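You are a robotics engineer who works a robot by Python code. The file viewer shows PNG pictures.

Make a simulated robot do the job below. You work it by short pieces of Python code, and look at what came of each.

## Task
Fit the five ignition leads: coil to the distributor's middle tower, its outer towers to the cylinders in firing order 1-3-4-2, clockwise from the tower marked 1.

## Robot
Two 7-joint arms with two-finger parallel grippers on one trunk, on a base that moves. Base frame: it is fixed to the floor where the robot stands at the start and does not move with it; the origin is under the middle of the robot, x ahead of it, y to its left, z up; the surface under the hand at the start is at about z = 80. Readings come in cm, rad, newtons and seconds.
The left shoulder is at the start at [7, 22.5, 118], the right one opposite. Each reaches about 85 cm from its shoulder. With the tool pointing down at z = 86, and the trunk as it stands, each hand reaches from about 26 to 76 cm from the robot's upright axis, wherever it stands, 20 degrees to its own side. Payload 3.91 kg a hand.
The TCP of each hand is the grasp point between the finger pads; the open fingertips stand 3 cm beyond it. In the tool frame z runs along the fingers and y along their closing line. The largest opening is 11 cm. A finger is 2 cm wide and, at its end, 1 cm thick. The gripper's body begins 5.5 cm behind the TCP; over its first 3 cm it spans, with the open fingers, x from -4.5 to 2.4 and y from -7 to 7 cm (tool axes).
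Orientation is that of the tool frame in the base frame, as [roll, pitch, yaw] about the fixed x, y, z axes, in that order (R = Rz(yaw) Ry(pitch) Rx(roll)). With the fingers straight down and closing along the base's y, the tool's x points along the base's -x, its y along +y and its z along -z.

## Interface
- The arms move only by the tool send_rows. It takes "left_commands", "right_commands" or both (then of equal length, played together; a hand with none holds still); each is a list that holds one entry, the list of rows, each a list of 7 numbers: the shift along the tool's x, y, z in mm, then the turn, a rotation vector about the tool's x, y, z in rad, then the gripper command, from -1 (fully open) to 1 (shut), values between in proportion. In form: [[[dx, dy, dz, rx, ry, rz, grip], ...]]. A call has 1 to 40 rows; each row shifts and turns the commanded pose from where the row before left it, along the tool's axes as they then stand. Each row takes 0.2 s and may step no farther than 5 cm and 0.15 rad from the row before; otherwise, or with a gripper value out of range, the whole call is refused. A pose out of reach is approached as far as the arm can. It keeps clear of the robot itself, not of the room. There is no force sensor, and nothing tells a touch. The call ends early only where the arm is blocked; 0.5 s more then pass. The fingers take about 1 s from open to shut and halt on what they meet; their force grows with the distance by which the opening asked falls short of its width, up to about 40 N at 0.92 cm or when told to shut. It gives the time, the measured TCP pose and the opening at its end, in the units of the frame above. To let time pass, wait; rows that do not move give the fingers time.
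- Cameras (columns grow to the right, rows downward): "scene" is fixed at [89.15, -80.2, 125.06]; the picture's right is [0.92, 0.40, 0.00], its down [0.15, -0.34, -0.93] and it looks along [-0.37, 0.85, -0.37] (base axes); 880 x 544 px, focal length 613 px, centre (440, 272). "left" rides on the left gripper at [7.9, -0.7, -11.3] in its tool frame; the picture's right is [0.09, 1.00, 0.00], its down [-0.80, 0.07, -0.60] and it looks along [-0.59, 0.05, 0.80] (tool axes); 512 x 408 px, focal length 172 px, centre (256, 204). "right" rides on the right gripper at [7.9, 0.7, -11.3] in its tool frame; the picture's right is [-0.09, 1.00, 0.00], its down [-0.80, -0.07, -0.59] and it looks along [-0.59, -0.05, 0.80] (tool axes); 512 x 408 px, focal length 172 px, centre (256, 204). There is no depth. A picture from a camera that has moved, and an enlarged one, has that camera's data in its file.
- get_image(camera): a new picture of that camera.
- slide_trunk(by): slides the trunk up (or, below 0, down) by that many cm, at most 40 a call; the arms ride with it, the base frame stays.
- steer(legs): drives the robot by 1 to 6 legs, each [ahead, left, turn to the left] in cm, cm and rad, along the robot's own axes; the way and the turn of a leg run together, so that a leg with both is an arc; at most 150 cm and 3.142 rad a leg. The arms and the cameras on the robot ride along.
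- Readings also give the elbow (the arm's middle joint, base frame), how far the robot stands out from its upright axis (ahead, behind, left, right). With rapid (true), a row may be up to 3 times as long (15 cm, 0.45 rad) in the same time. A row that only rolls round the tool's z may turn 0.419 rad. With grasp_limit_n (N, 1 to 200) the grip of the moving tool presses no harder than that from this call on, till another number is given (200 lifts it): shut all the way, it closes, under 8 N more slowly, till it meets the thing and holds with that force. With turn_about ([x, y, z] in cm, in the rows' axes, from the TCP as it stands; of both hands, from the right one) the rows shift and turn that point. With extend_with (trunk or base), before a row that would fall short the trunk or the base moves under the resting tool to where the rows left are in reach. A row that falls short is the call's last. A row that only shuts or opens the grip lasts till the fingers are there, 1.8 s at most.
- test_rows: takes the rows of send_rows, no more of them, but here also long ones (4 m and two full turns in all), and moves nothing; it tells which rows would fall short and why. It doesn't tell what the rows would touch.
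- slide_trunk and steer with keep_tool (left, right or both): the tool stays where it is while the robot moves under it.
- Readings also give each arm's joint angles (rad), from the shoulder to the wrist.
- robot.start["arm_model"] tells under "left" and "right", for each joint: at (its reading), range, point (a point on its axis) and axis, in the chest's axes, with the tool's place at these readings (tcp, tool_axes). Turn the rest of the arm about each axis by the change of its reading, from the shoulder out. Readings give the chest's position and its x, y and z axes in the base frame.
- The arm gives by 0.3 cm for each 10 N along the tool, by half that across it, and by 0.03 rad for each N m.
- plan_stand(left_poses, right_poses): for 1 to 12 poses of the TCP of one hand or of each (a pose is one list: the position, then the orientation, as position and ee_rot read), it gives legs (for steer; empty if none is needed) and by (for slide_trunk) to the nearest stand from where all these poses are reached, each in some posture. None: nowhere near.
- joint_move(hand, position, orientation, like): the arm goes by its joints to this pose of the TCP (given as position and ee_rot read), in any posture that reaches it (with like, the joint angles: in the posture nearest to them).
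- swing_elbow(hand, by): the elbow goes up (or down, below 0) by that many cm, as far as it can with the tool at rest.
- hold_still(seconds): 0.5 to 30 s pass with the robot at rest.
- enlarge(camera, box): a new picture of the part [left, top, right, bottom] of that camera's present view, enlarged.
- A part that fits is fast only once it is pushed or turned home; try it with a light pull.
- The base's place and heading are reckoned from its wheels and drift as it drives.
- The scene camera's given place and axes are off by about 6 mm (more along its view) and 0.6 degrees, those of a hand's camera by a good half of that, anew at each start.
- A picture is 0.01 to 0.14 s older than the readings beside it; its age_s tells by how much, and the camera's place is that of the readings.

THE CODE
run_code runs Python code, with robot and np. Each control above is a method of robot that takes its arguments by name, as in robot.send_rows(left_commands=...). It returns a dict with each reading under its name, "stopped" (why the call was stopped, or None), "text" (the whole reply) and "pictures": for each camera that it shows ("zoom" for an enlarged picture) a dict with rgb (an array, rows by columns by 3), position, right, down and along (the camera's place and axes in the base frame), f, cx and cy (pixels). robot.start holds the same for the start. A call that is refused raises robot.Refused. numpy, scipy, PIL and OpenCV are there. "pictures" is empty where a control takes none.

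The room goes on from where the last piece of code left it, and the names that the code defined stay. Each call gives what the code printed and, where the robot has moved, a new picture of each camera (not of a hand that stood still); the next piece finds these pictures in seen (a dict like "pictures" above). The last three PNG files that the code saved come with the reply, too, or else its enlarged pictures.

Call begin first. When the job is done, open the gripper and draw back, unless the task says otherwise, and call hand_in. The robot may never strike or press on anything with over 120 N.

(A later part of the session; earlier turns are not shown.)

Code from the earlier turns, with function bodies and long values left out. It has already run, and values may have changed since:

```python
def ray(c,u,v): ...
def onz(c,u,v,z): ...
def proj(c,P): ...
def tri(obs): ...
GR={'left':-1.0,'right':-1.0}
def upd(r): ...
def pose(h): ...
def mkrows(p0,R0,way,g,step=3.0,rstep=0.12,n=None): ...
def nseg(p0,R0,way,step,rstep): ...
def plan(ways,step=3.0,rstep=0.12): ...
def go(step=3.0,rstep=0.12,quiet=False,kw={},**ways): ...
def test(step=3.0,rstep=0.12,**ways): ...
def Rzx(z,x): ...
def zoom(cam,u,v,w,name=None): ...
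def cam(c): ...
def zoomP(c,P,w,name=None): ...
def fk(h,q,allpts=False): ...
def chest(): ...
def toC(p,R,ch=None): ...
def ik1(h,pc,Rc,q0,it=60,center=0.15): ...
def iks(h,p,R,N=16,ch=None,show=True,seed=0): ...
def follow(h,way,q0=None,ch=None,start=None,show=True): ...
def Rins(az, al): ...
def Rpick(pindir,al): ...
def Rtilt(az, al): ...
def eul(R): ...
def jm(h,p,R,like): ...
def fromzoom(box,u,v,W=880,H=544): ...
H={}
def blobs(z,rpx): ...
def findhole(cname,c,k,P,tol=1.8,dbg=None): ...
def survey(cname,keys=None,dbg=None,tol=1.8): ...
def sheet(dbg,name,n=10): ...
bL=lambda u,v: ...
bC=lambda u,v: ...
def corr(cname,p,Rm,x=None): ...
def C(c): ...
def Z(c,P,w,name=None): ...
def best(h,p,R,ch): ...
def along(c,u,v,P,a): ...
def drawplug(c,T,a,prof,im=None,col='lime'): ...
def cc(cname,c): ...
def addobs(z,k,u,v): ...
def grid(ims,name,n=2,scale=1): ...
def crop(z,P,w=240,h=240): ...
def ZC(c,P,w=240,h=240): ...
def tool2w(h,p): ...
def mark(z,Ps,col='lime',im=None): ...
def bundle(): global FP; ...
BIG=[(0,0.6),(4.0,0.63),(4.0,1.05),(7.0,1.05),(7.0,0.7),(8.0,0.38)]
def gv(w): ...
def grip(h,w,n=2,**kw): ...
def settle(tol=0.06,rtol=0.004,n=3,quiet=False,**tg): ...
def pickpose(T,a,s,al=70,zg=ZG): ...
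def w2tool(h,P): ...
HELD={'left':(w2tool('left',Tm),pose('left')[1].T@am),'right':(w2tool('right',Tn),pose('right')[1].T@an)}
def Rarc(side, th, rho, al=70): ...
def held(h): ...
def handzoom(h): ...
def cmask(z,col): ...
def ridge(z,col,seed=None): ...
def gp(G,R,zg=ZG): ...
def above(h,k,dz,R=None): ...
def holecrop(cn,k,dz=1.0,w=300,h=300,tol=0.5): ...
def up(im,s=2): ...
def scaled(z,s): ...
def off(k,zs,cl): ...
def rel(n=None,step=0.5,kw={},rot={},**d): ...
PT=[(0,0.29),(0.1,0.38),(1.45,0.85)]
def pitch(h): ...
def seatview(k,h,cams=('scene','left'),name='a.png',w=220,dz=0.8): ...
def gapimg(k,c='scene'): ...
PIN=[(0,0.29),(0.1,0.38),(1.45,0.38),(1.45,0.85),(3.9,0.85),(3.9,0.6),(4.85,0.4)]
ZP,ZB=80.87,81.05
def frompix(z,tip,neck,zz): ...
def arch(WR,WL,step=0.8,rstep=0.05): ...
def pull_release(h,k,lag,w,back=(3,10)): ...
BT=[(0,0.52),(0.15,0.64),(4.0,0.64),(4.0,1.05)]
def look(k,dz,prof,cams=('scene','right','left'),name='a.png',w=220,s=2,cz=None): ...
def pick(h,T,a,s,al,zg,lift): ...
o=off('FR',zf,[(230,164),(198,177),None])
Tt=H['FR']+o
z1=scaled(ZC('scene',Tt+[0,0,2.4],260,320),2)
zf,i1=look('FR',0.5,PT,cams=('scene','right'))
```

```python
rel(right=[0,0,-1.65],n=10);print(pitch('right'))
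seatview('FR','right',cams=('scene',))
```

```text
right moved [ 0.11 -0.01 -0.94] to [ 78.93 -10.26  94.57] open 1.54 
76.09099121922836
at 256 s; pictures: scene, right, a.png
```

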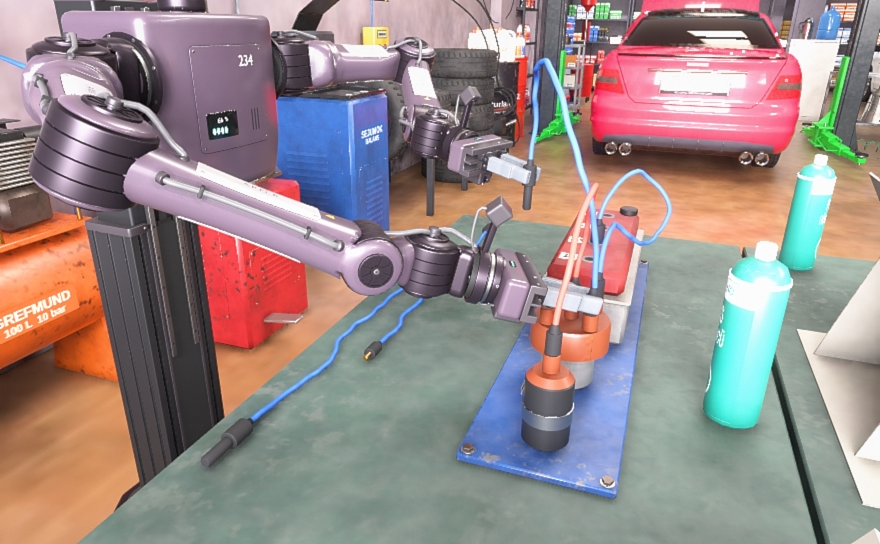

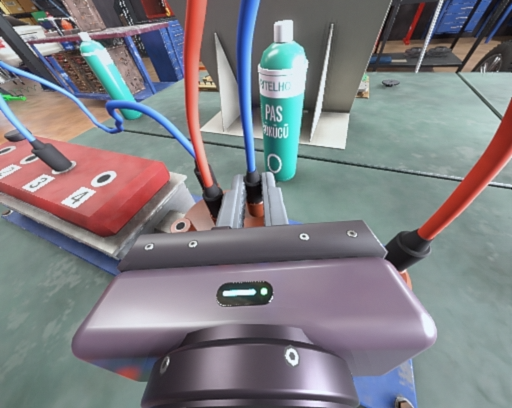

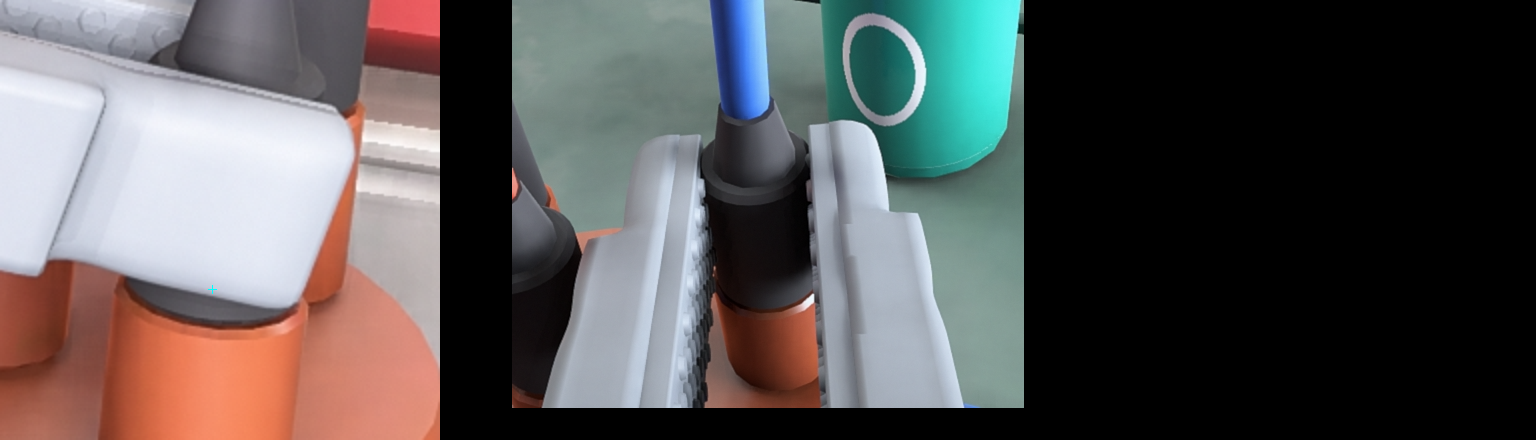

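```python
pull_release('right','FR',0.9,2.3,back=(4,13))
GR['right']=-1.0
go(right=[([64,-13,101],Rins(55,68))])
RC=Rins(-10,80)
wl=[(above('left','c4',4,RC)[0]+[-4,1,1],RC),above('left','c4',1.5,RC)]
follow('left',wl);test(left=wl);go(left=wl,step=1.0)
zf,i1=look('c4',1.5,BT,w=400,s=1,cz=2.5,name='b.png')
```

```text
right moved [0.05 0.03 0.05] to [ 78.98 -10.23  94.62] open 1.54 
75.0005090074603
right moved [-0.01 -0.01  0.  ] to [ 78.97 -10.24  94.62] open 1.54 
right opening 2.32 None
right at [ 67.53 -15.82 100.89] err [0.08 0.04 0.04] rot err 0.001 open 2.32 q [1.571, 1.138, -1.958, 2.004, 0.145, -0.407, -1.637] elb [27.71, -49.09, 117.5]
right at [ 64.03 -13.03 101.  ] err [ 0.03 -0.03  0.  ] rot err 0.010 open 10.98 q [1.709, 1.157, -1.977, 1.911, -0.126, 0.192, -1.698] elb [27.2, -49.23, 119.29]
   left [ 71.25  11.74 103.27] worst err 0.00 minmargin 0.42 [ 1.44  0.88 -1.79  1.91  0.22 -0.85 -1.65] elbow [ 33.97  44.36 115.03]
   left [75.25 10.74 99.77] worst err 0.00 minmargin 0.71 [ 1.34  0.76 -1.75  1.7   0.28 -0.77 -1.7 ] elbow [ 36.06  41.63 112.52]
5 every row is in reach
left at [75.21 10.56 99.62] err [-0.04 -0.18 -0.15] rot err 0.007 open 1.9 q [1.492, 0.742, -1.944, 1.719, 0.297, -0.791, -1.569] elb [36.75, 41.45, 115.39]
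c4 [('scene', True), ('right', True), ('left', False)]
at 267 s; pictures: scene, right, left, a.png, b.png
```

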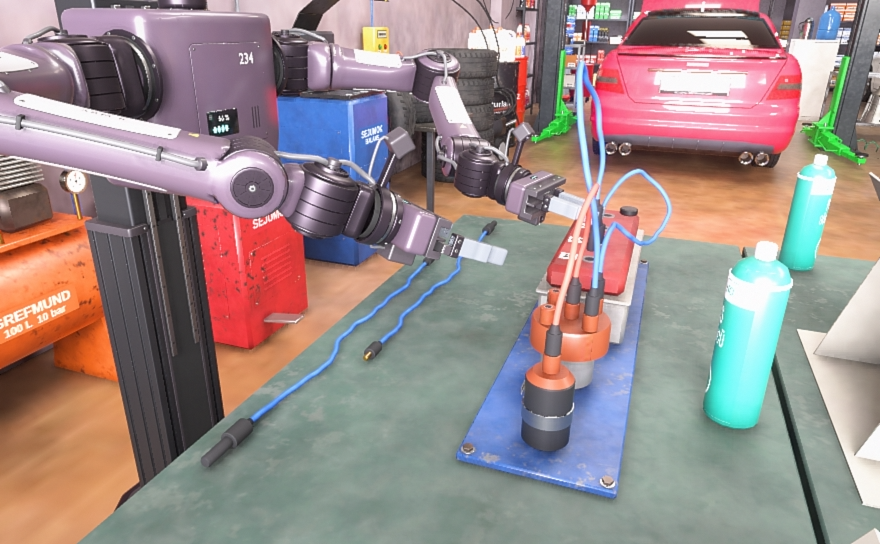

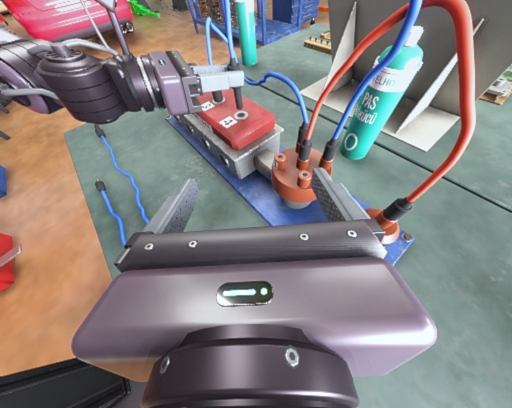

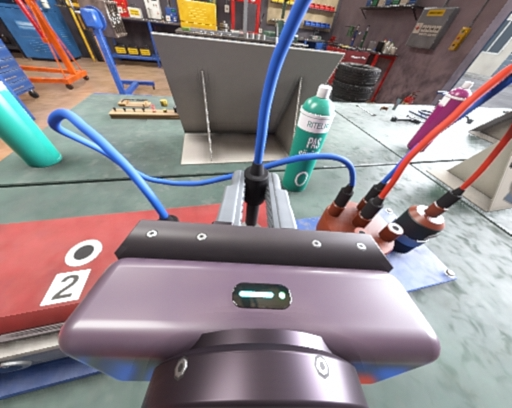

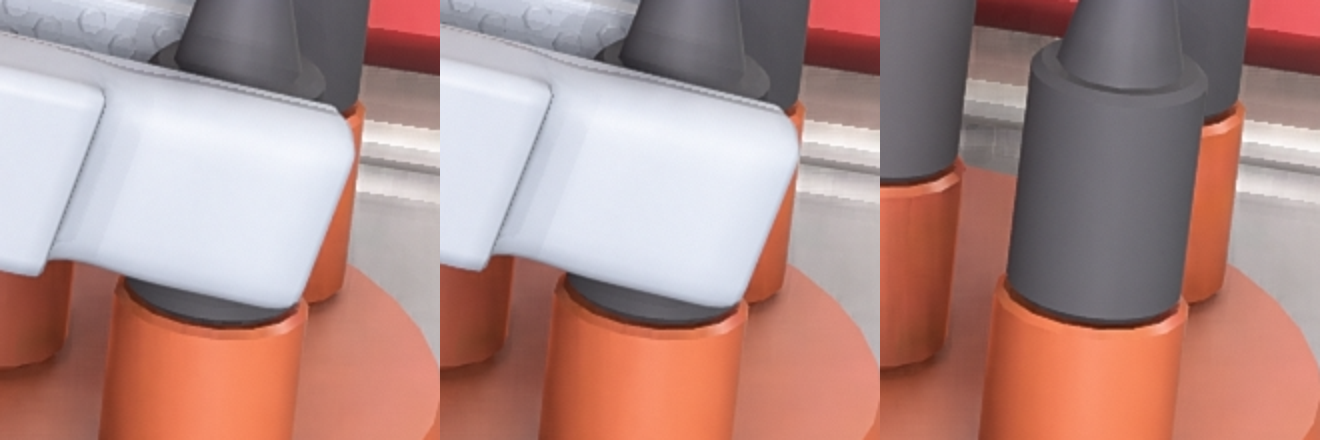

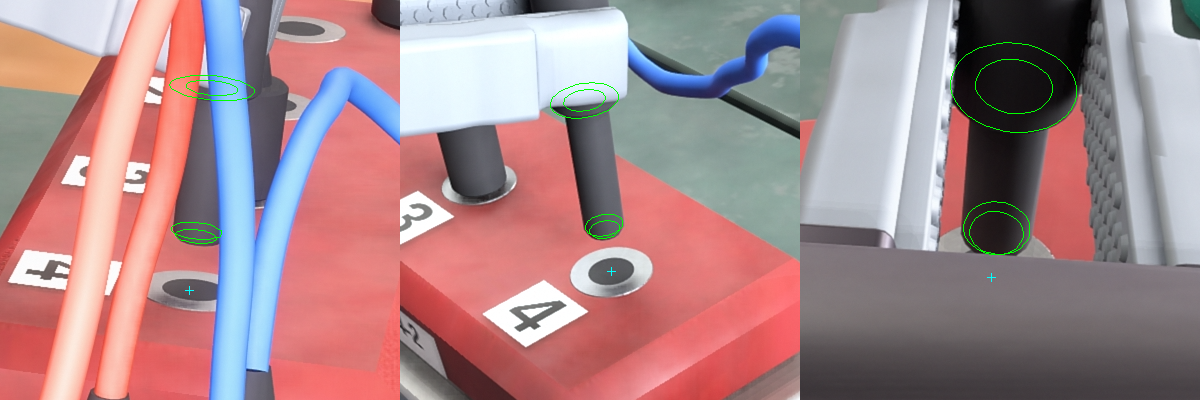

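```python
rel(left=[0,0,-0.95])
zf,i1=look('c4',0.5,BT,w=200,s=2,cz=0.8)
```

```text
left moved [ 0.07  0.2  -0.89] to [75.28 10.76 98.73] open 1.9 
c4 [('scene', True), ('right', False), ('left', False)]
at 268 s; pictures: scene, left, a.png
```

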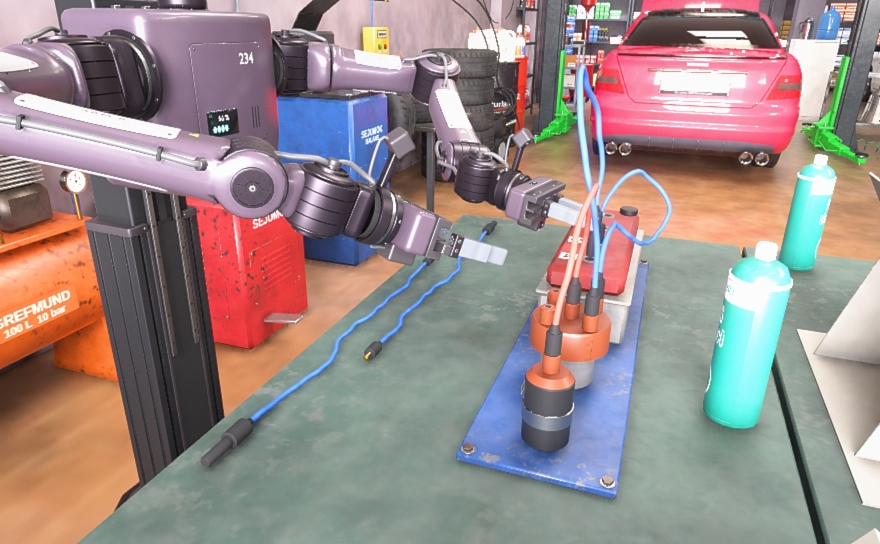

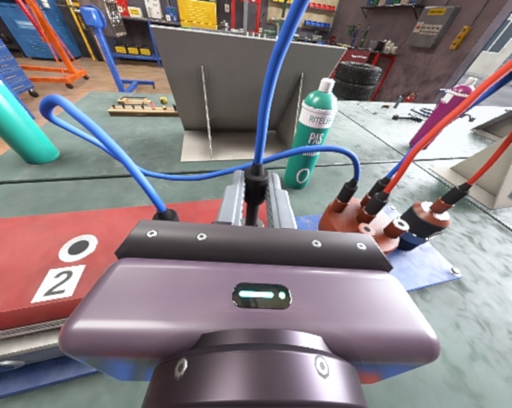

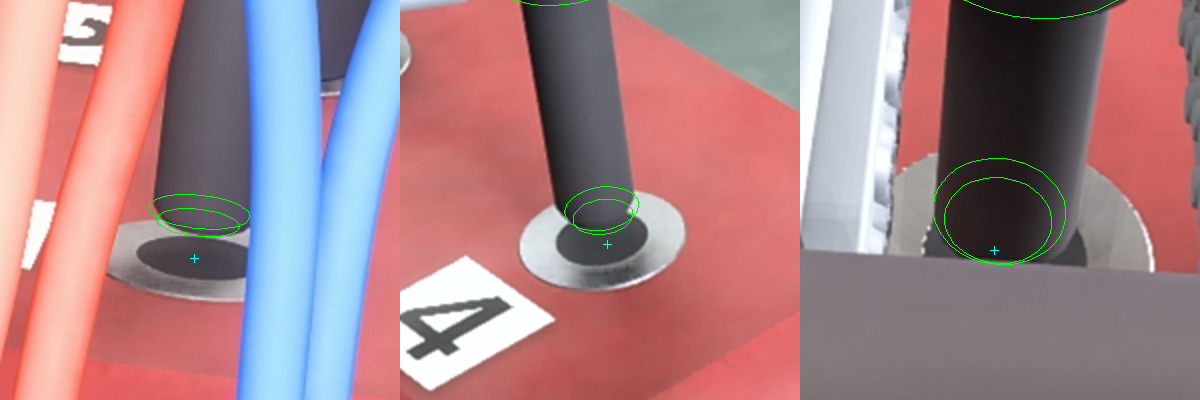

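```python
print(pitch('left'))
rel(left=[0.02,0,-2.4],n=10);print(pitch('left'))
seatview('c4','left',cams=('scene','right'),dz=1.5)
```

```text
80.21475534197707
left moved [-0.17 -0.05 -2.23] to [75.11 10.71 96.5 ] open 1.9 
80.44333668977899
at 270 s; pictures: scene, left, a.png
```

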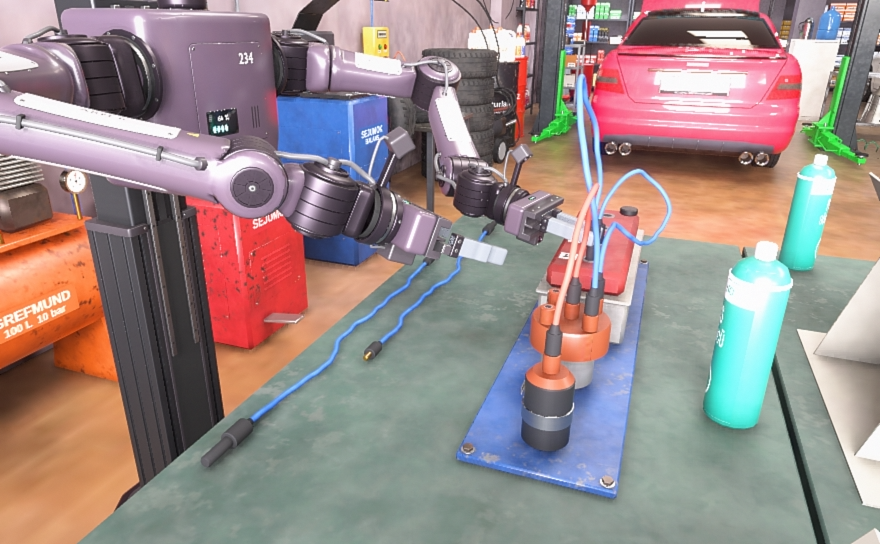

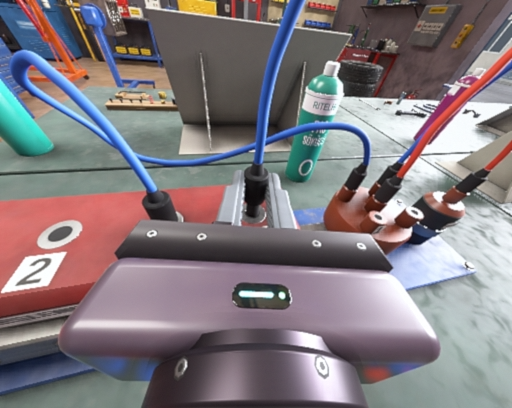

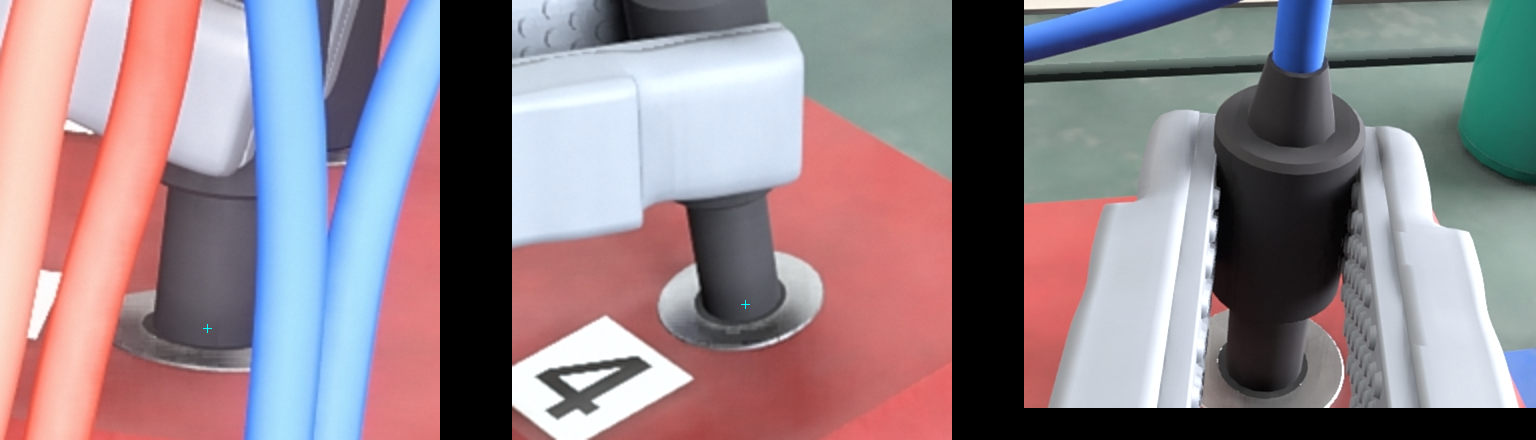

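```python
rel(left=[0,0,-3.0],n=14);print(pitch('left'))
seatview('c4','left',cams=('scene','right'),dz=0.8)
```

```text
left moved [-0.07 -0.02 -2.27] to [75.04 10.69 94.23] open 1.9 
80.84448930811817
at 273 s; pictures: scene, left, a.png
```

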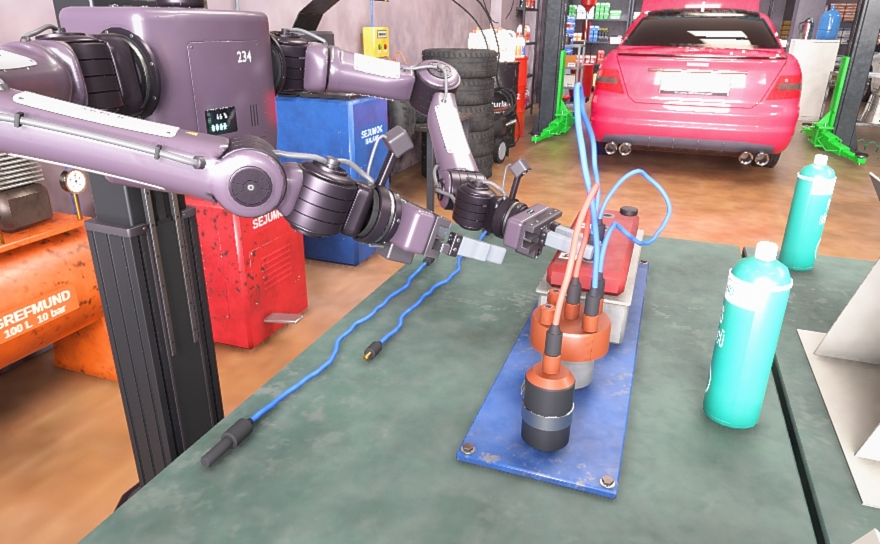

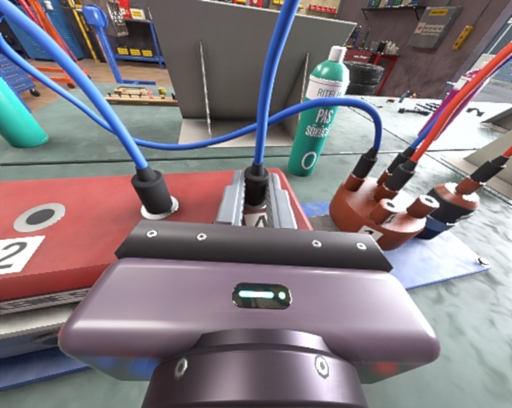

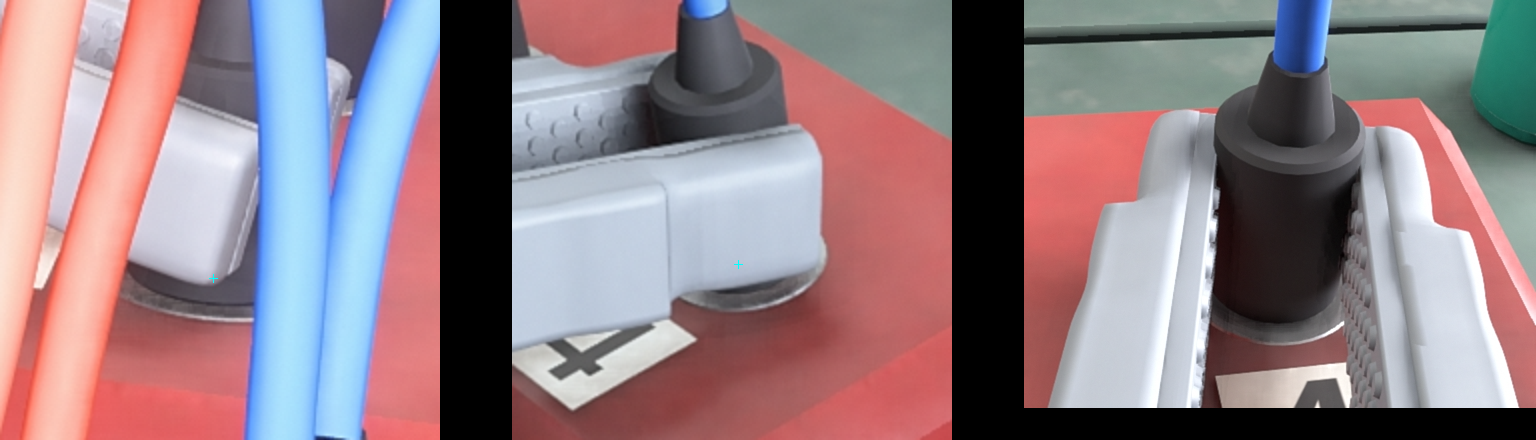

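```python
rel(left=[0,0,-0.2],n=2)
pull_release('left','c4',1.1,3.5,back=(3,12))
grid([gapimg('c4','right'),gapimg('c4','left'),gapimg('c3','right'),gapimg('c3','left')],'b.png',n=2)
```

```text
left moved [0.   0.01 0.  ] to [75.04 10.7  94.23] open 1.9 
left moved [ 0.04 -0.01  0.03] to [75.08 10.69 94.26] open 1.9 
80.21430607264838
left moved [ 0.   -0.01  0.  ] to [75.08 10.68 94.26] open 1.9 
left opening 3.48 None
left at [63.6  12.62 99.09] err [ 0.07 -0.02 -0.19] rot err 0.003 open 3.48 q [1.508, 0.92, -2.169, 2.107, 0.745, -0.92, -1.929] elb [32.77, 45.47, 116.39]
at 280 s; pictures: scene, left, a.png, b.png
```

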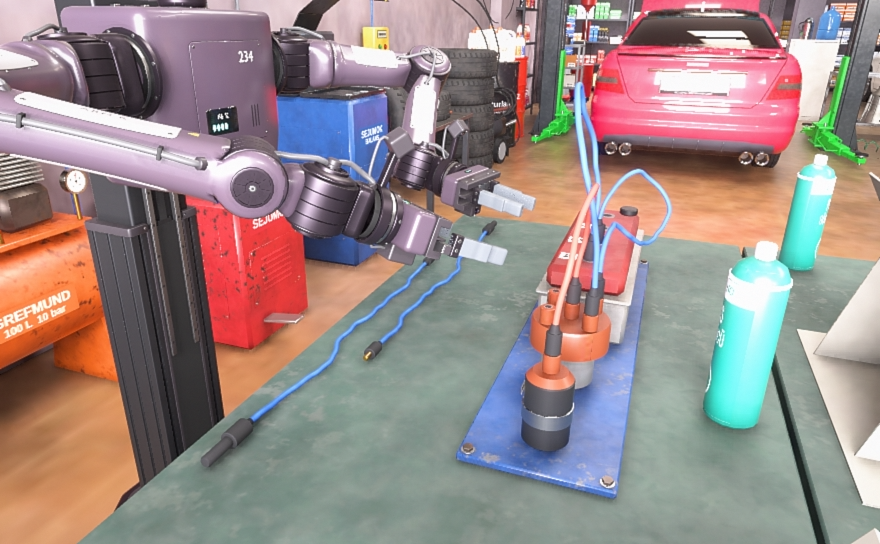

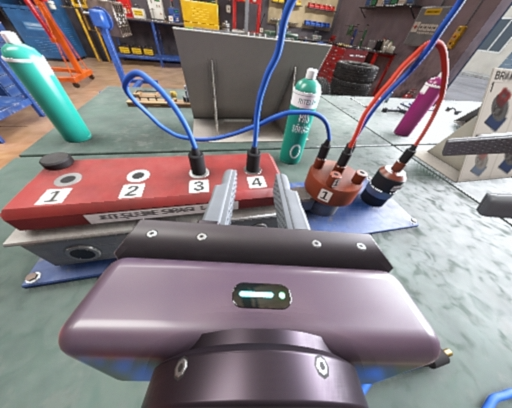

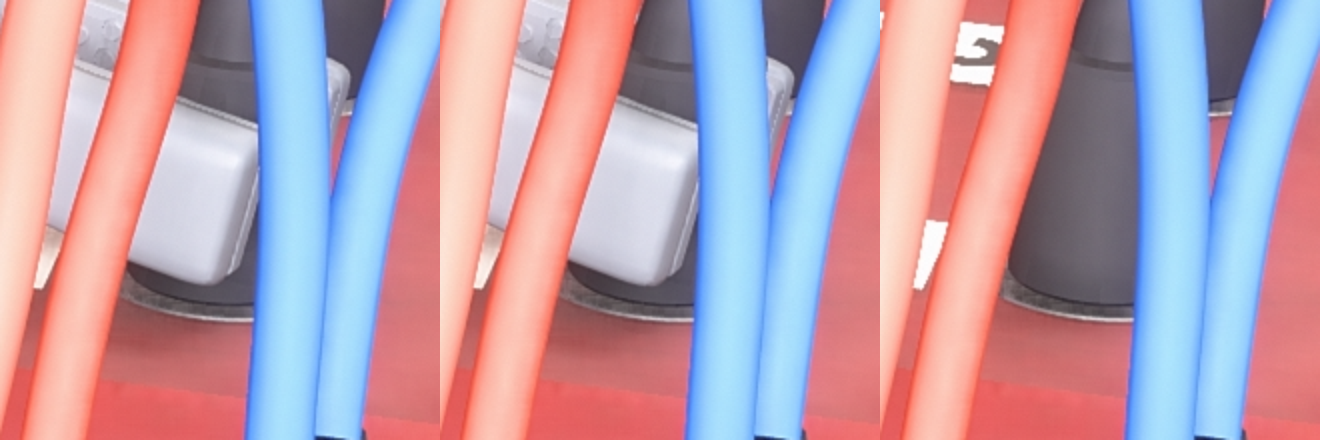

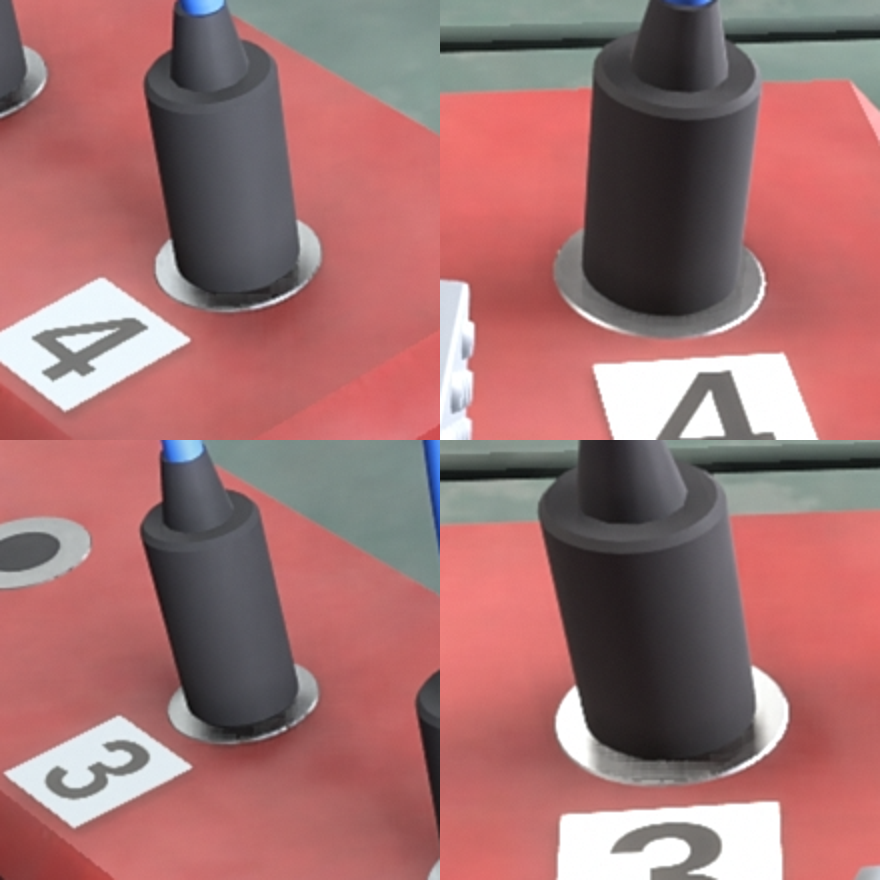

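```python
TB=H['Btip'].copy();TB[2]=ZP;aB=np.array([0.05,-1,0]);aB/=np.linalg.norm(aB)
pB,RB=pickpose(TB,aB,3.0,al=80,zg=2.2)
GR['right']=gv(3.0);GR['left']=gv(3.6)
wl=[gp([58,28,102],Rarc(1,65,50,80)),gp([55,40,99],Rarc(1,35,10,80))]
wr=[gp([55,-15,98],Rarc(-1,45,15,75)),(pB+[0,0,9],Rarc(-1,10,0,80)),(pB+[0,0,3],RB)]
follow('right',wr);follow('left',wl)
go(left=wl);go(right=wr)
zr=Z('right',TB-aB*2.5,100);zs=ZC('scene',TB-aB*2+[0,0,0.5],500,400)
grid([drawplug(z,TB,aB,PIN) for z in (zs,zr)],'a.png')
```

```text
right [ 54.39 -16.17 100.06] worst err 0.00 minmargin 0.43 [ 1.78  1.14 -1.69  2.05 -1.03  0.2  -2.02] elbow [ 27.37 -49.09 121.28]
   right [ 50.48 -10.24  92.04] worst err 0.00 minmargin 0.18 [ 1.87  0.51 -1.94  1.87 -1.29  0.19 -1.8 ] elbow [ 39.45 -35.75 125.87]
   right [ 50.48 -10.24  86.04] worst err 0.00 minmargin 0.20 [ 1.82  0.3  -2.1   1.76 -1.26  0.12 -1.78] elbow [ 41.89 -29.95 124.84]
   left [ 56.15  29.23 103.04] worst err 0.00 minmargin 0.25 [ 1.41  1.77 -1.59  2.21 -0.29  0.1  -2.07] elbow [  9.64  52.23 119.2 ]
   left [ 54.58  41.01 101.19] worst err 3.38 minmargin 0.00 [ 1.65  1.36 -1.44  1.51 -1.47  0.4  -2.87] elbow [ 21.59  51.35 119.52]
left at [ 54.63  41.22 101.31] err [0.05 0.21 0.12] rot err 0.003 open 3.61 q [1.894, 1.381, -1.73, 1.546, -1.464, 0.449, -2.852] elb [20.95, 51.71, 121.25]
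right at [ 50.47 -10.21  85.85] err [-0.01  0.03 -0.19] rot err 0.006 open 2.99 q [1.868, 0.284, -2.164, 1.791, -1.194, 0.143, -1.754] elb [42.08, -29.35, 126.46]
at 287 s; pictures: scene, right, left, a.png
```

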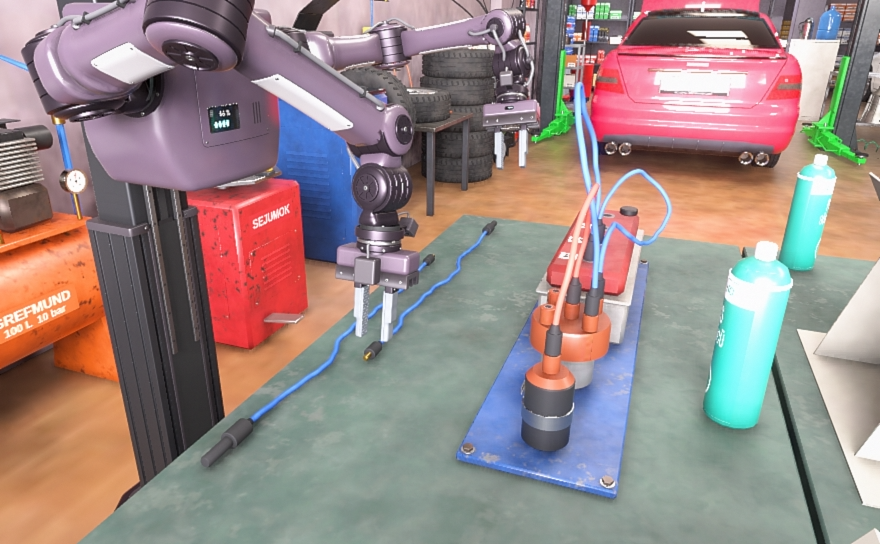

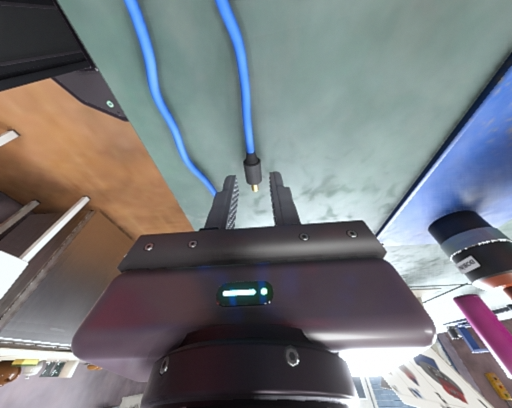

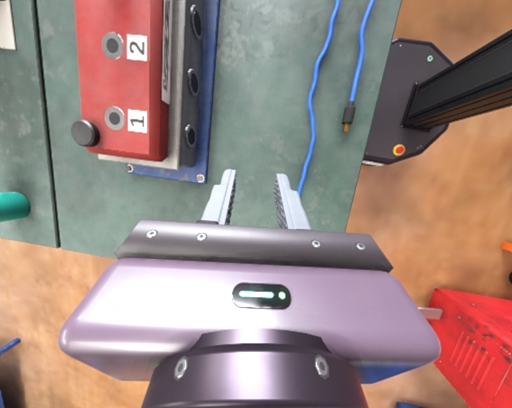

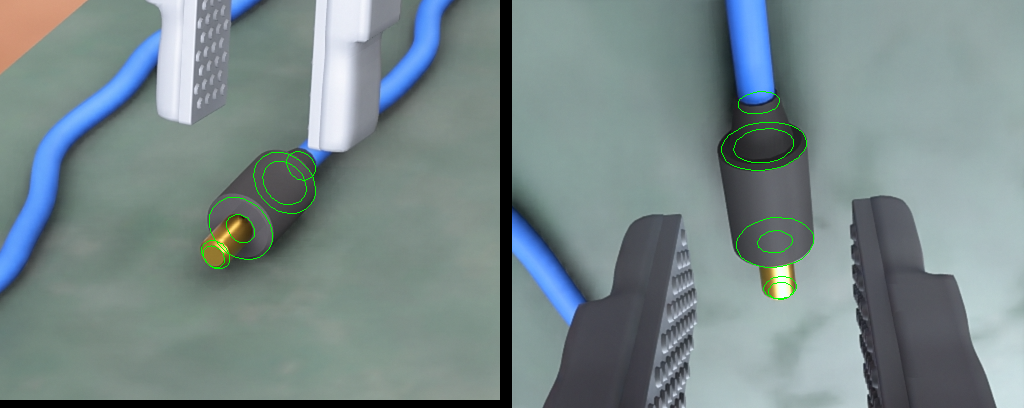

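```python
if pick('right',TB,aB,3.0,80,2.2,[0,0,1.5]):
    go(right=[gp([57,-18,87],Rarc(-1,10,0,80),2.2),gp([62,-32,94],Rarc(-1,27,8,80),2.2)],step=1.0,rstep=0.04)
    robot.hold_still(seconds=0.5)
    zl=Z('left',[50,28,81],130);zs=ZC('scene',[50,28,81],500,400);grid([zs,zl],'b.png')
```

```text
right at [ 50.61 -10.34  84.23] err [ 0.13 -0.1  -0.01] rot err 0.007 open 2.99 q [1.834, 0.279, -2.182, 1.775, -1.166, 0.106, -1.756] elb [41.75, -29.21, 125.38]
right moved [-0.13  0.22 -1.07] to [ 50.48 -10.12  83.16] open 3.0 
right opening 1.52 None
(array([-2.96, -0.01,  2.72]), array([-0.99, -0.  ,  0.16])) [-3.04 -0.07  2.82]
right moved [-0.14 -0.16  1.39] to [ 50.39 -10.32  84.54] open 1.52 
right at [ 61.71 -32.47  96.2 ] err [0.01 0.16 0.11] rot err 0.007 open 1.52 q [2.066, 1.009, -2.21, 1.536, -1.079, 0.445, -2.52] elb [29.25, -47.3, 126.03]
at 300 s; pictures: scene, right, a.png, b.png
```

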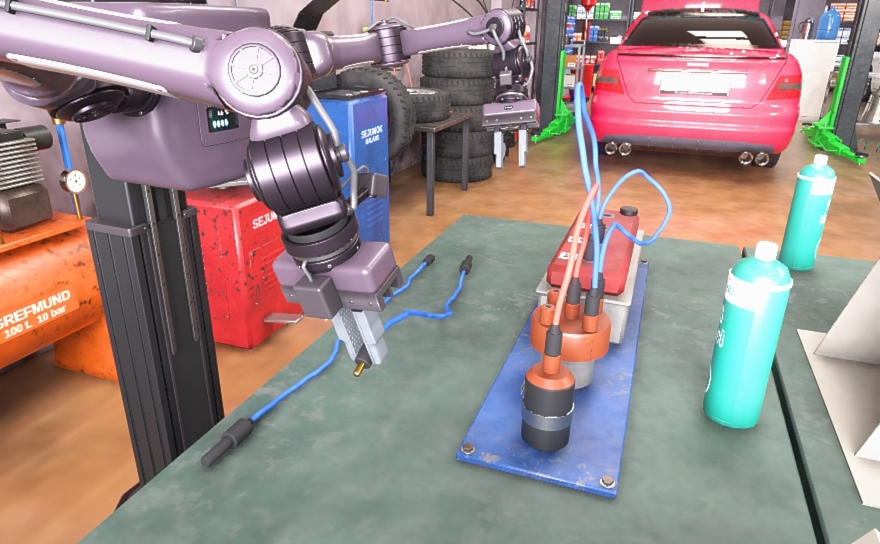

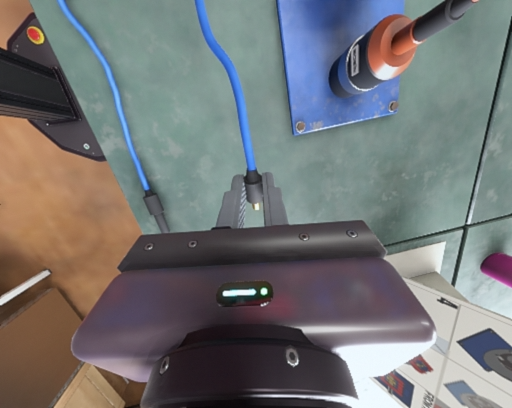

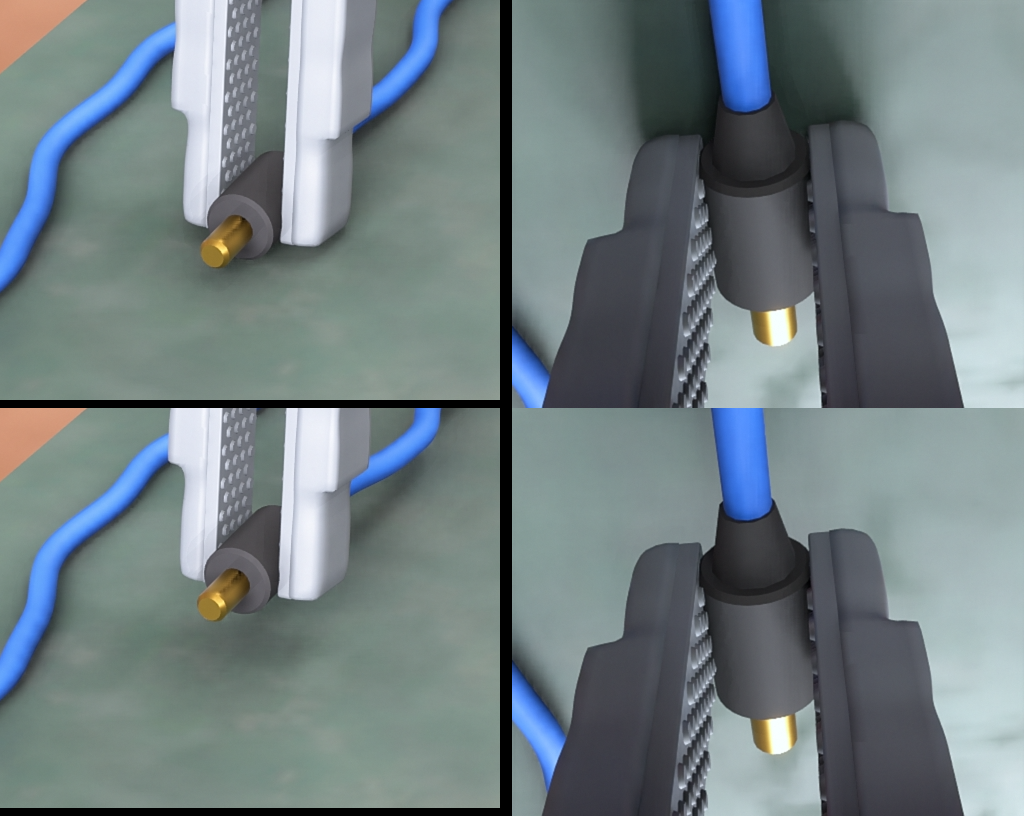

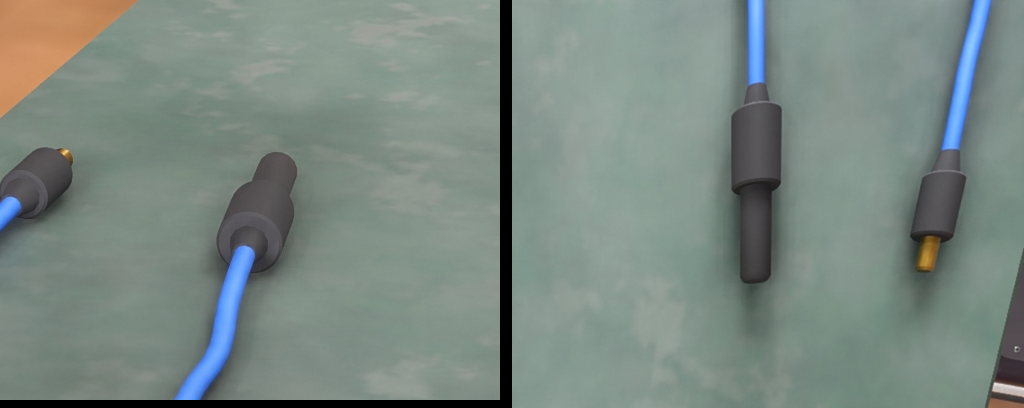

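```python
Tq,e=tri([(zs,276,171),(zl,755-512,279)]);Nq,e2=tri([(zs,245,254),(zl,757-512,85)]);aq=Tq-Nq;print(Tq,e,Nq,e2,np.linalg.norm(aq));aq[2]=0;aq/=np.linalg.norm(aq);Tq[2]=ZB
TAp,e=tri([(zs,66,155),(zl,925-512,269)]);NAp,e2=tri([(zs,12,205),(zl,953-512,150)]);print(TAp,e,NAp,e2)
pP,RP=pickpose(Tq,aq,5.7,al=75,zg=2.1)
wl=[(pP+[1,3,9],Rarc(1,10,0,75)),(pP+[0,0,3],RP)]
follow('left',wl);go(left=wl,step=2.5)
zr=Z('left',Tq-aq*4.5,130);zs=ZC('scene',Tq-aq*4+[0,0,0.5],500,400)
grid([drawplug(z,Tq,aq,BIG) for z in (zs,zr)],'a.png')
```

```text
[49.78 31.22 80.88] [0.05, 0.05] [51.64 23.28 81.02] [0.0, 0.0] 8.154380343948118
[42.46 29.6  80.9 ] [0.04, 0.04] [42.64 24.58 80.84] [0.07, 0.07]
   left [52.2  28.14 92.08] worst err 0.00 minmargin 0.03 [ 1.9   0.93 -2.03  1.86 -1.41  0.08 -2.25] elbow [ 32.25  45.41 124.62]
   left [51.2  25.14 86.08] worst err 0.00 minmargin 0.08 [ 1.82  0.66 -2.15  1.78 -1.37  0.03 -1.84] elbow [ 37.88  39.52 124.01]
left at [51.27 25.15 86.16] err [0.07 0.01 0.08] rot err 0.003 open 3.61 q [1.855, 0.651, -2.204, 1.805, -1.33, 0.054, -1.819] elb [37.91, 39.52, 125.13]
at 303 s; pictures: scene, left, a.png
```

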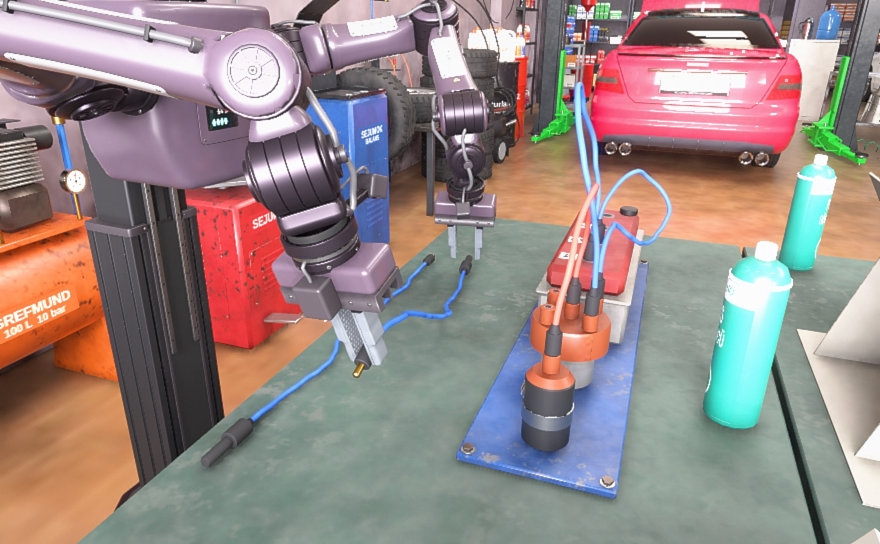

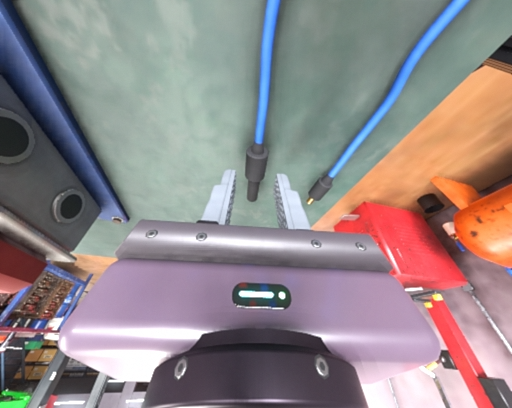

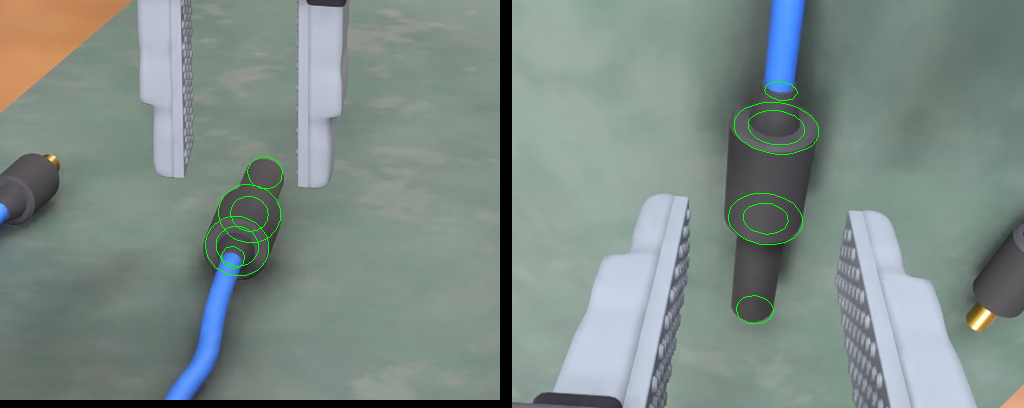

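```python
ok=pick('left',Tq,aq,5.7,75,2.08,[0.1,-0.4,1.5])
WR=[gp([61.5,-31,95],Rarc(-1,30,10,80),2.2),gp([61,-24,98],Rarc(-1,52,28,80),2.2),gp([63,-14,101],Rarc(-1,72,55,80),2.2),gp([67,-6,99],Rarc(-1,90,78,80),2.2)]
WL=[gp([53,25,92],Rarc(1,25,0,75),2.1),gp([57,25,98],Rarc(1,50,28,75),2.1),gp([61,27,102],Rarc(1,72,55,75),2.1),gp([66,31,103],Rarc(1,90,80,75),2.1)]
follow('right',WR);follow('left',WL);r=test(right=WR,left=WL)
if ok and 'every row' in r['text']: arch(WR,WL)
grid([handzoom('right'),handzoom('left')],'b.png')
```

```text
left at [51.23 25.17 84.22] err [ 0.03  0.02 -0.04] rot err 0.004 open 3.61 q [1.81, 0.639, -2.217, 1.778, -1.297, 0.024, -1.822] elb [38.38, 39.39, 123.98]
left moved [-0.04  0.01 -1.13] to [51.19 25.18 83.09] open 3.6 
left opening 1.91 None
(array([-5.5 , -0.  ,  3.59]), array([-0.97, -0.  ,  0.26])) [-5.38  0.1   3.61]
left moved [-0.16 -0.34  1.36] to [51.12 24.93 84.5 ] open 1.91 
   right [ 61.12 -31.74  97.04] worst err 0.00 minmargin 0.38 [ 2.02  1.06 -2.11  1.57 -1.08  0.42 -2.51] elbow [ 28.53 -48.05 125.26]
   right [ 59.98 -25.27  99.48] worst err 0.00 minmargin 0.43 [ 1.67  1.38 -1.75  1.92 -0.7   0.26 -2.23] elbow [ 21.12 -51.78 119.68]
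   right [ 61.23 -15.06 101.75] worst err 0.00 minmargin 0.33 [ 1.31  1.29 -1.63  2.19 -0.07 -0.38 -1.96] elbow [ 23.24 -51.01 116.53]
   right [64.88 -6.45 99.38] worst err 0.00 minmargin 0.34 [ 1.06  0.77 -1.66  1.98  0.67 -0.9  -2.18] elbow [ 33.49 -42.09 107.92]
   left [53.   25.36 94.07] worst err 0.00 minmargin 0.18 [ 1.94  1.02 -2.02  1.85 -1.26  0.27 -2.31] elbow [ 30.05  46.85 124.77]
   left [56.05 26.02 99.57] worst err 0.00 minmargin 0.25 [ 1.7   1.48 -1.71  2.06 -0.84  0.16 -2.21] elbow [ 18.42  51.98 119.71]
   left [ 59.34  27.94 102.88] worst err 0.00 minmargin 0.35 [ 1.39  1.65 -1.61  2.16 -0.24 -0.04 -1.95] elbow [ 13.31  52.37 119.33]
   left [ 64.    31.35 103.54] worst err 0.00 minmargin 0.36 [ 1.21  1.55 -1.55  2.12  0.08 -0.4  -1.66] elbow [ 16.16  52.25 118.42]
22 every row is in reach
[ 61.18 -31.55  97.2 ] [53.   25.23 94.22] (1.52, 1.91) err 0.25 0.20
[ 59.93 -25.36  99.32] [55.97 25.99 99.59] (1.52, 1.91) err 0.19 0.09
[ 61.08 -15.01 102.04] [ 59.25  27.86 102.75] (1.52, 1.91) err 0.33 0.17
[65.12 -6.49 99.33] [ 64.25  31.37 103.47] (1.52, 1.91) err 0.25 0.26
at 322 s; pictures: scene, right, left, a.png, b.png
```

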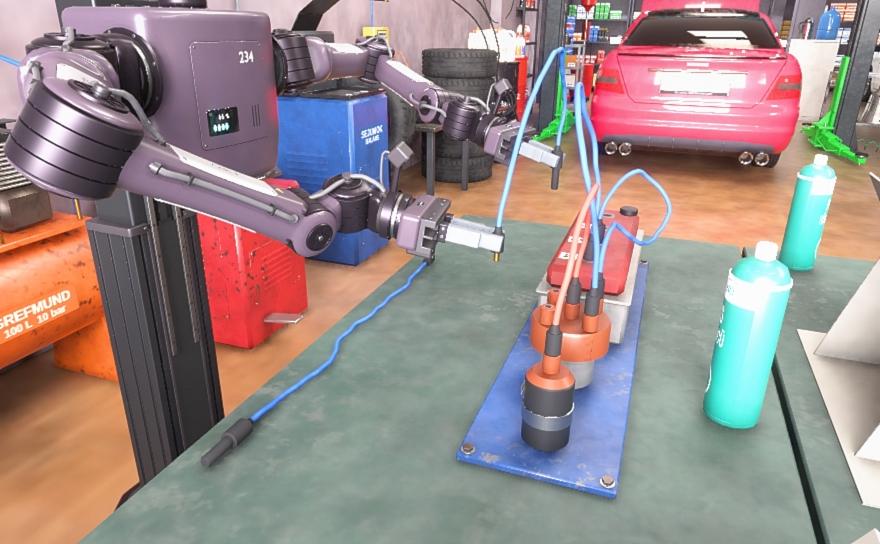

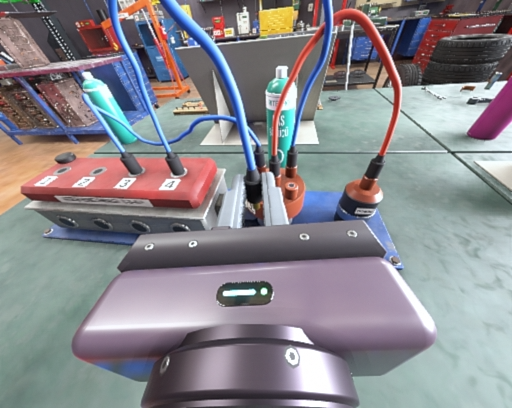

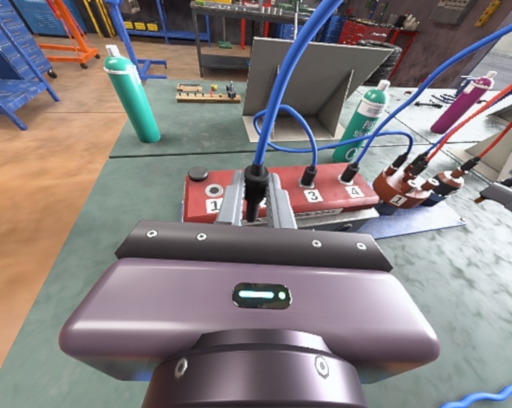

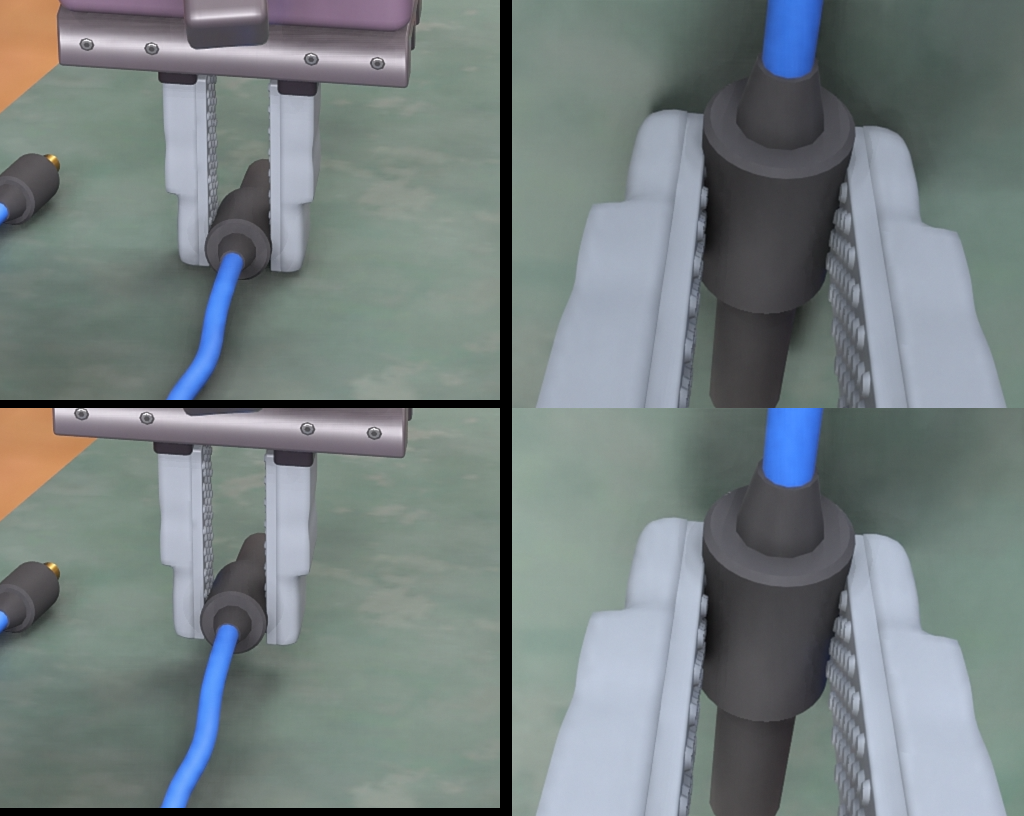

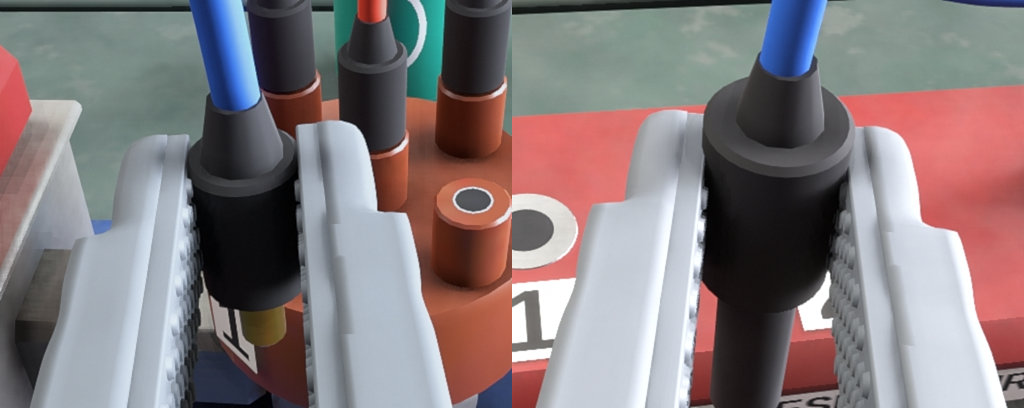

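```python
RF=Rins(12,80)
t,a=HELD['right'];HELD['right']=(t+0.1*a+[0,0,0.07],a)
go(right=[above('right','NL',3,RF),above('right','NL',1.5,RF)],step=1.0)
zf,i1=look('NL',1.5,PT)
```

```text
right at [73.08 -4.34 97.16] err [-0.02  0.15 -0.11] rot err 0.003 open 1.52 q [1.412, 0.595, -1.943, 1.691, 0.398, -0.881, -1.651] elb [38.85, -37.9, 113.44]
NL [('scene', True), ('right', True), ('left', True)]
at 325 s; pictures: scene, right, a.png
```

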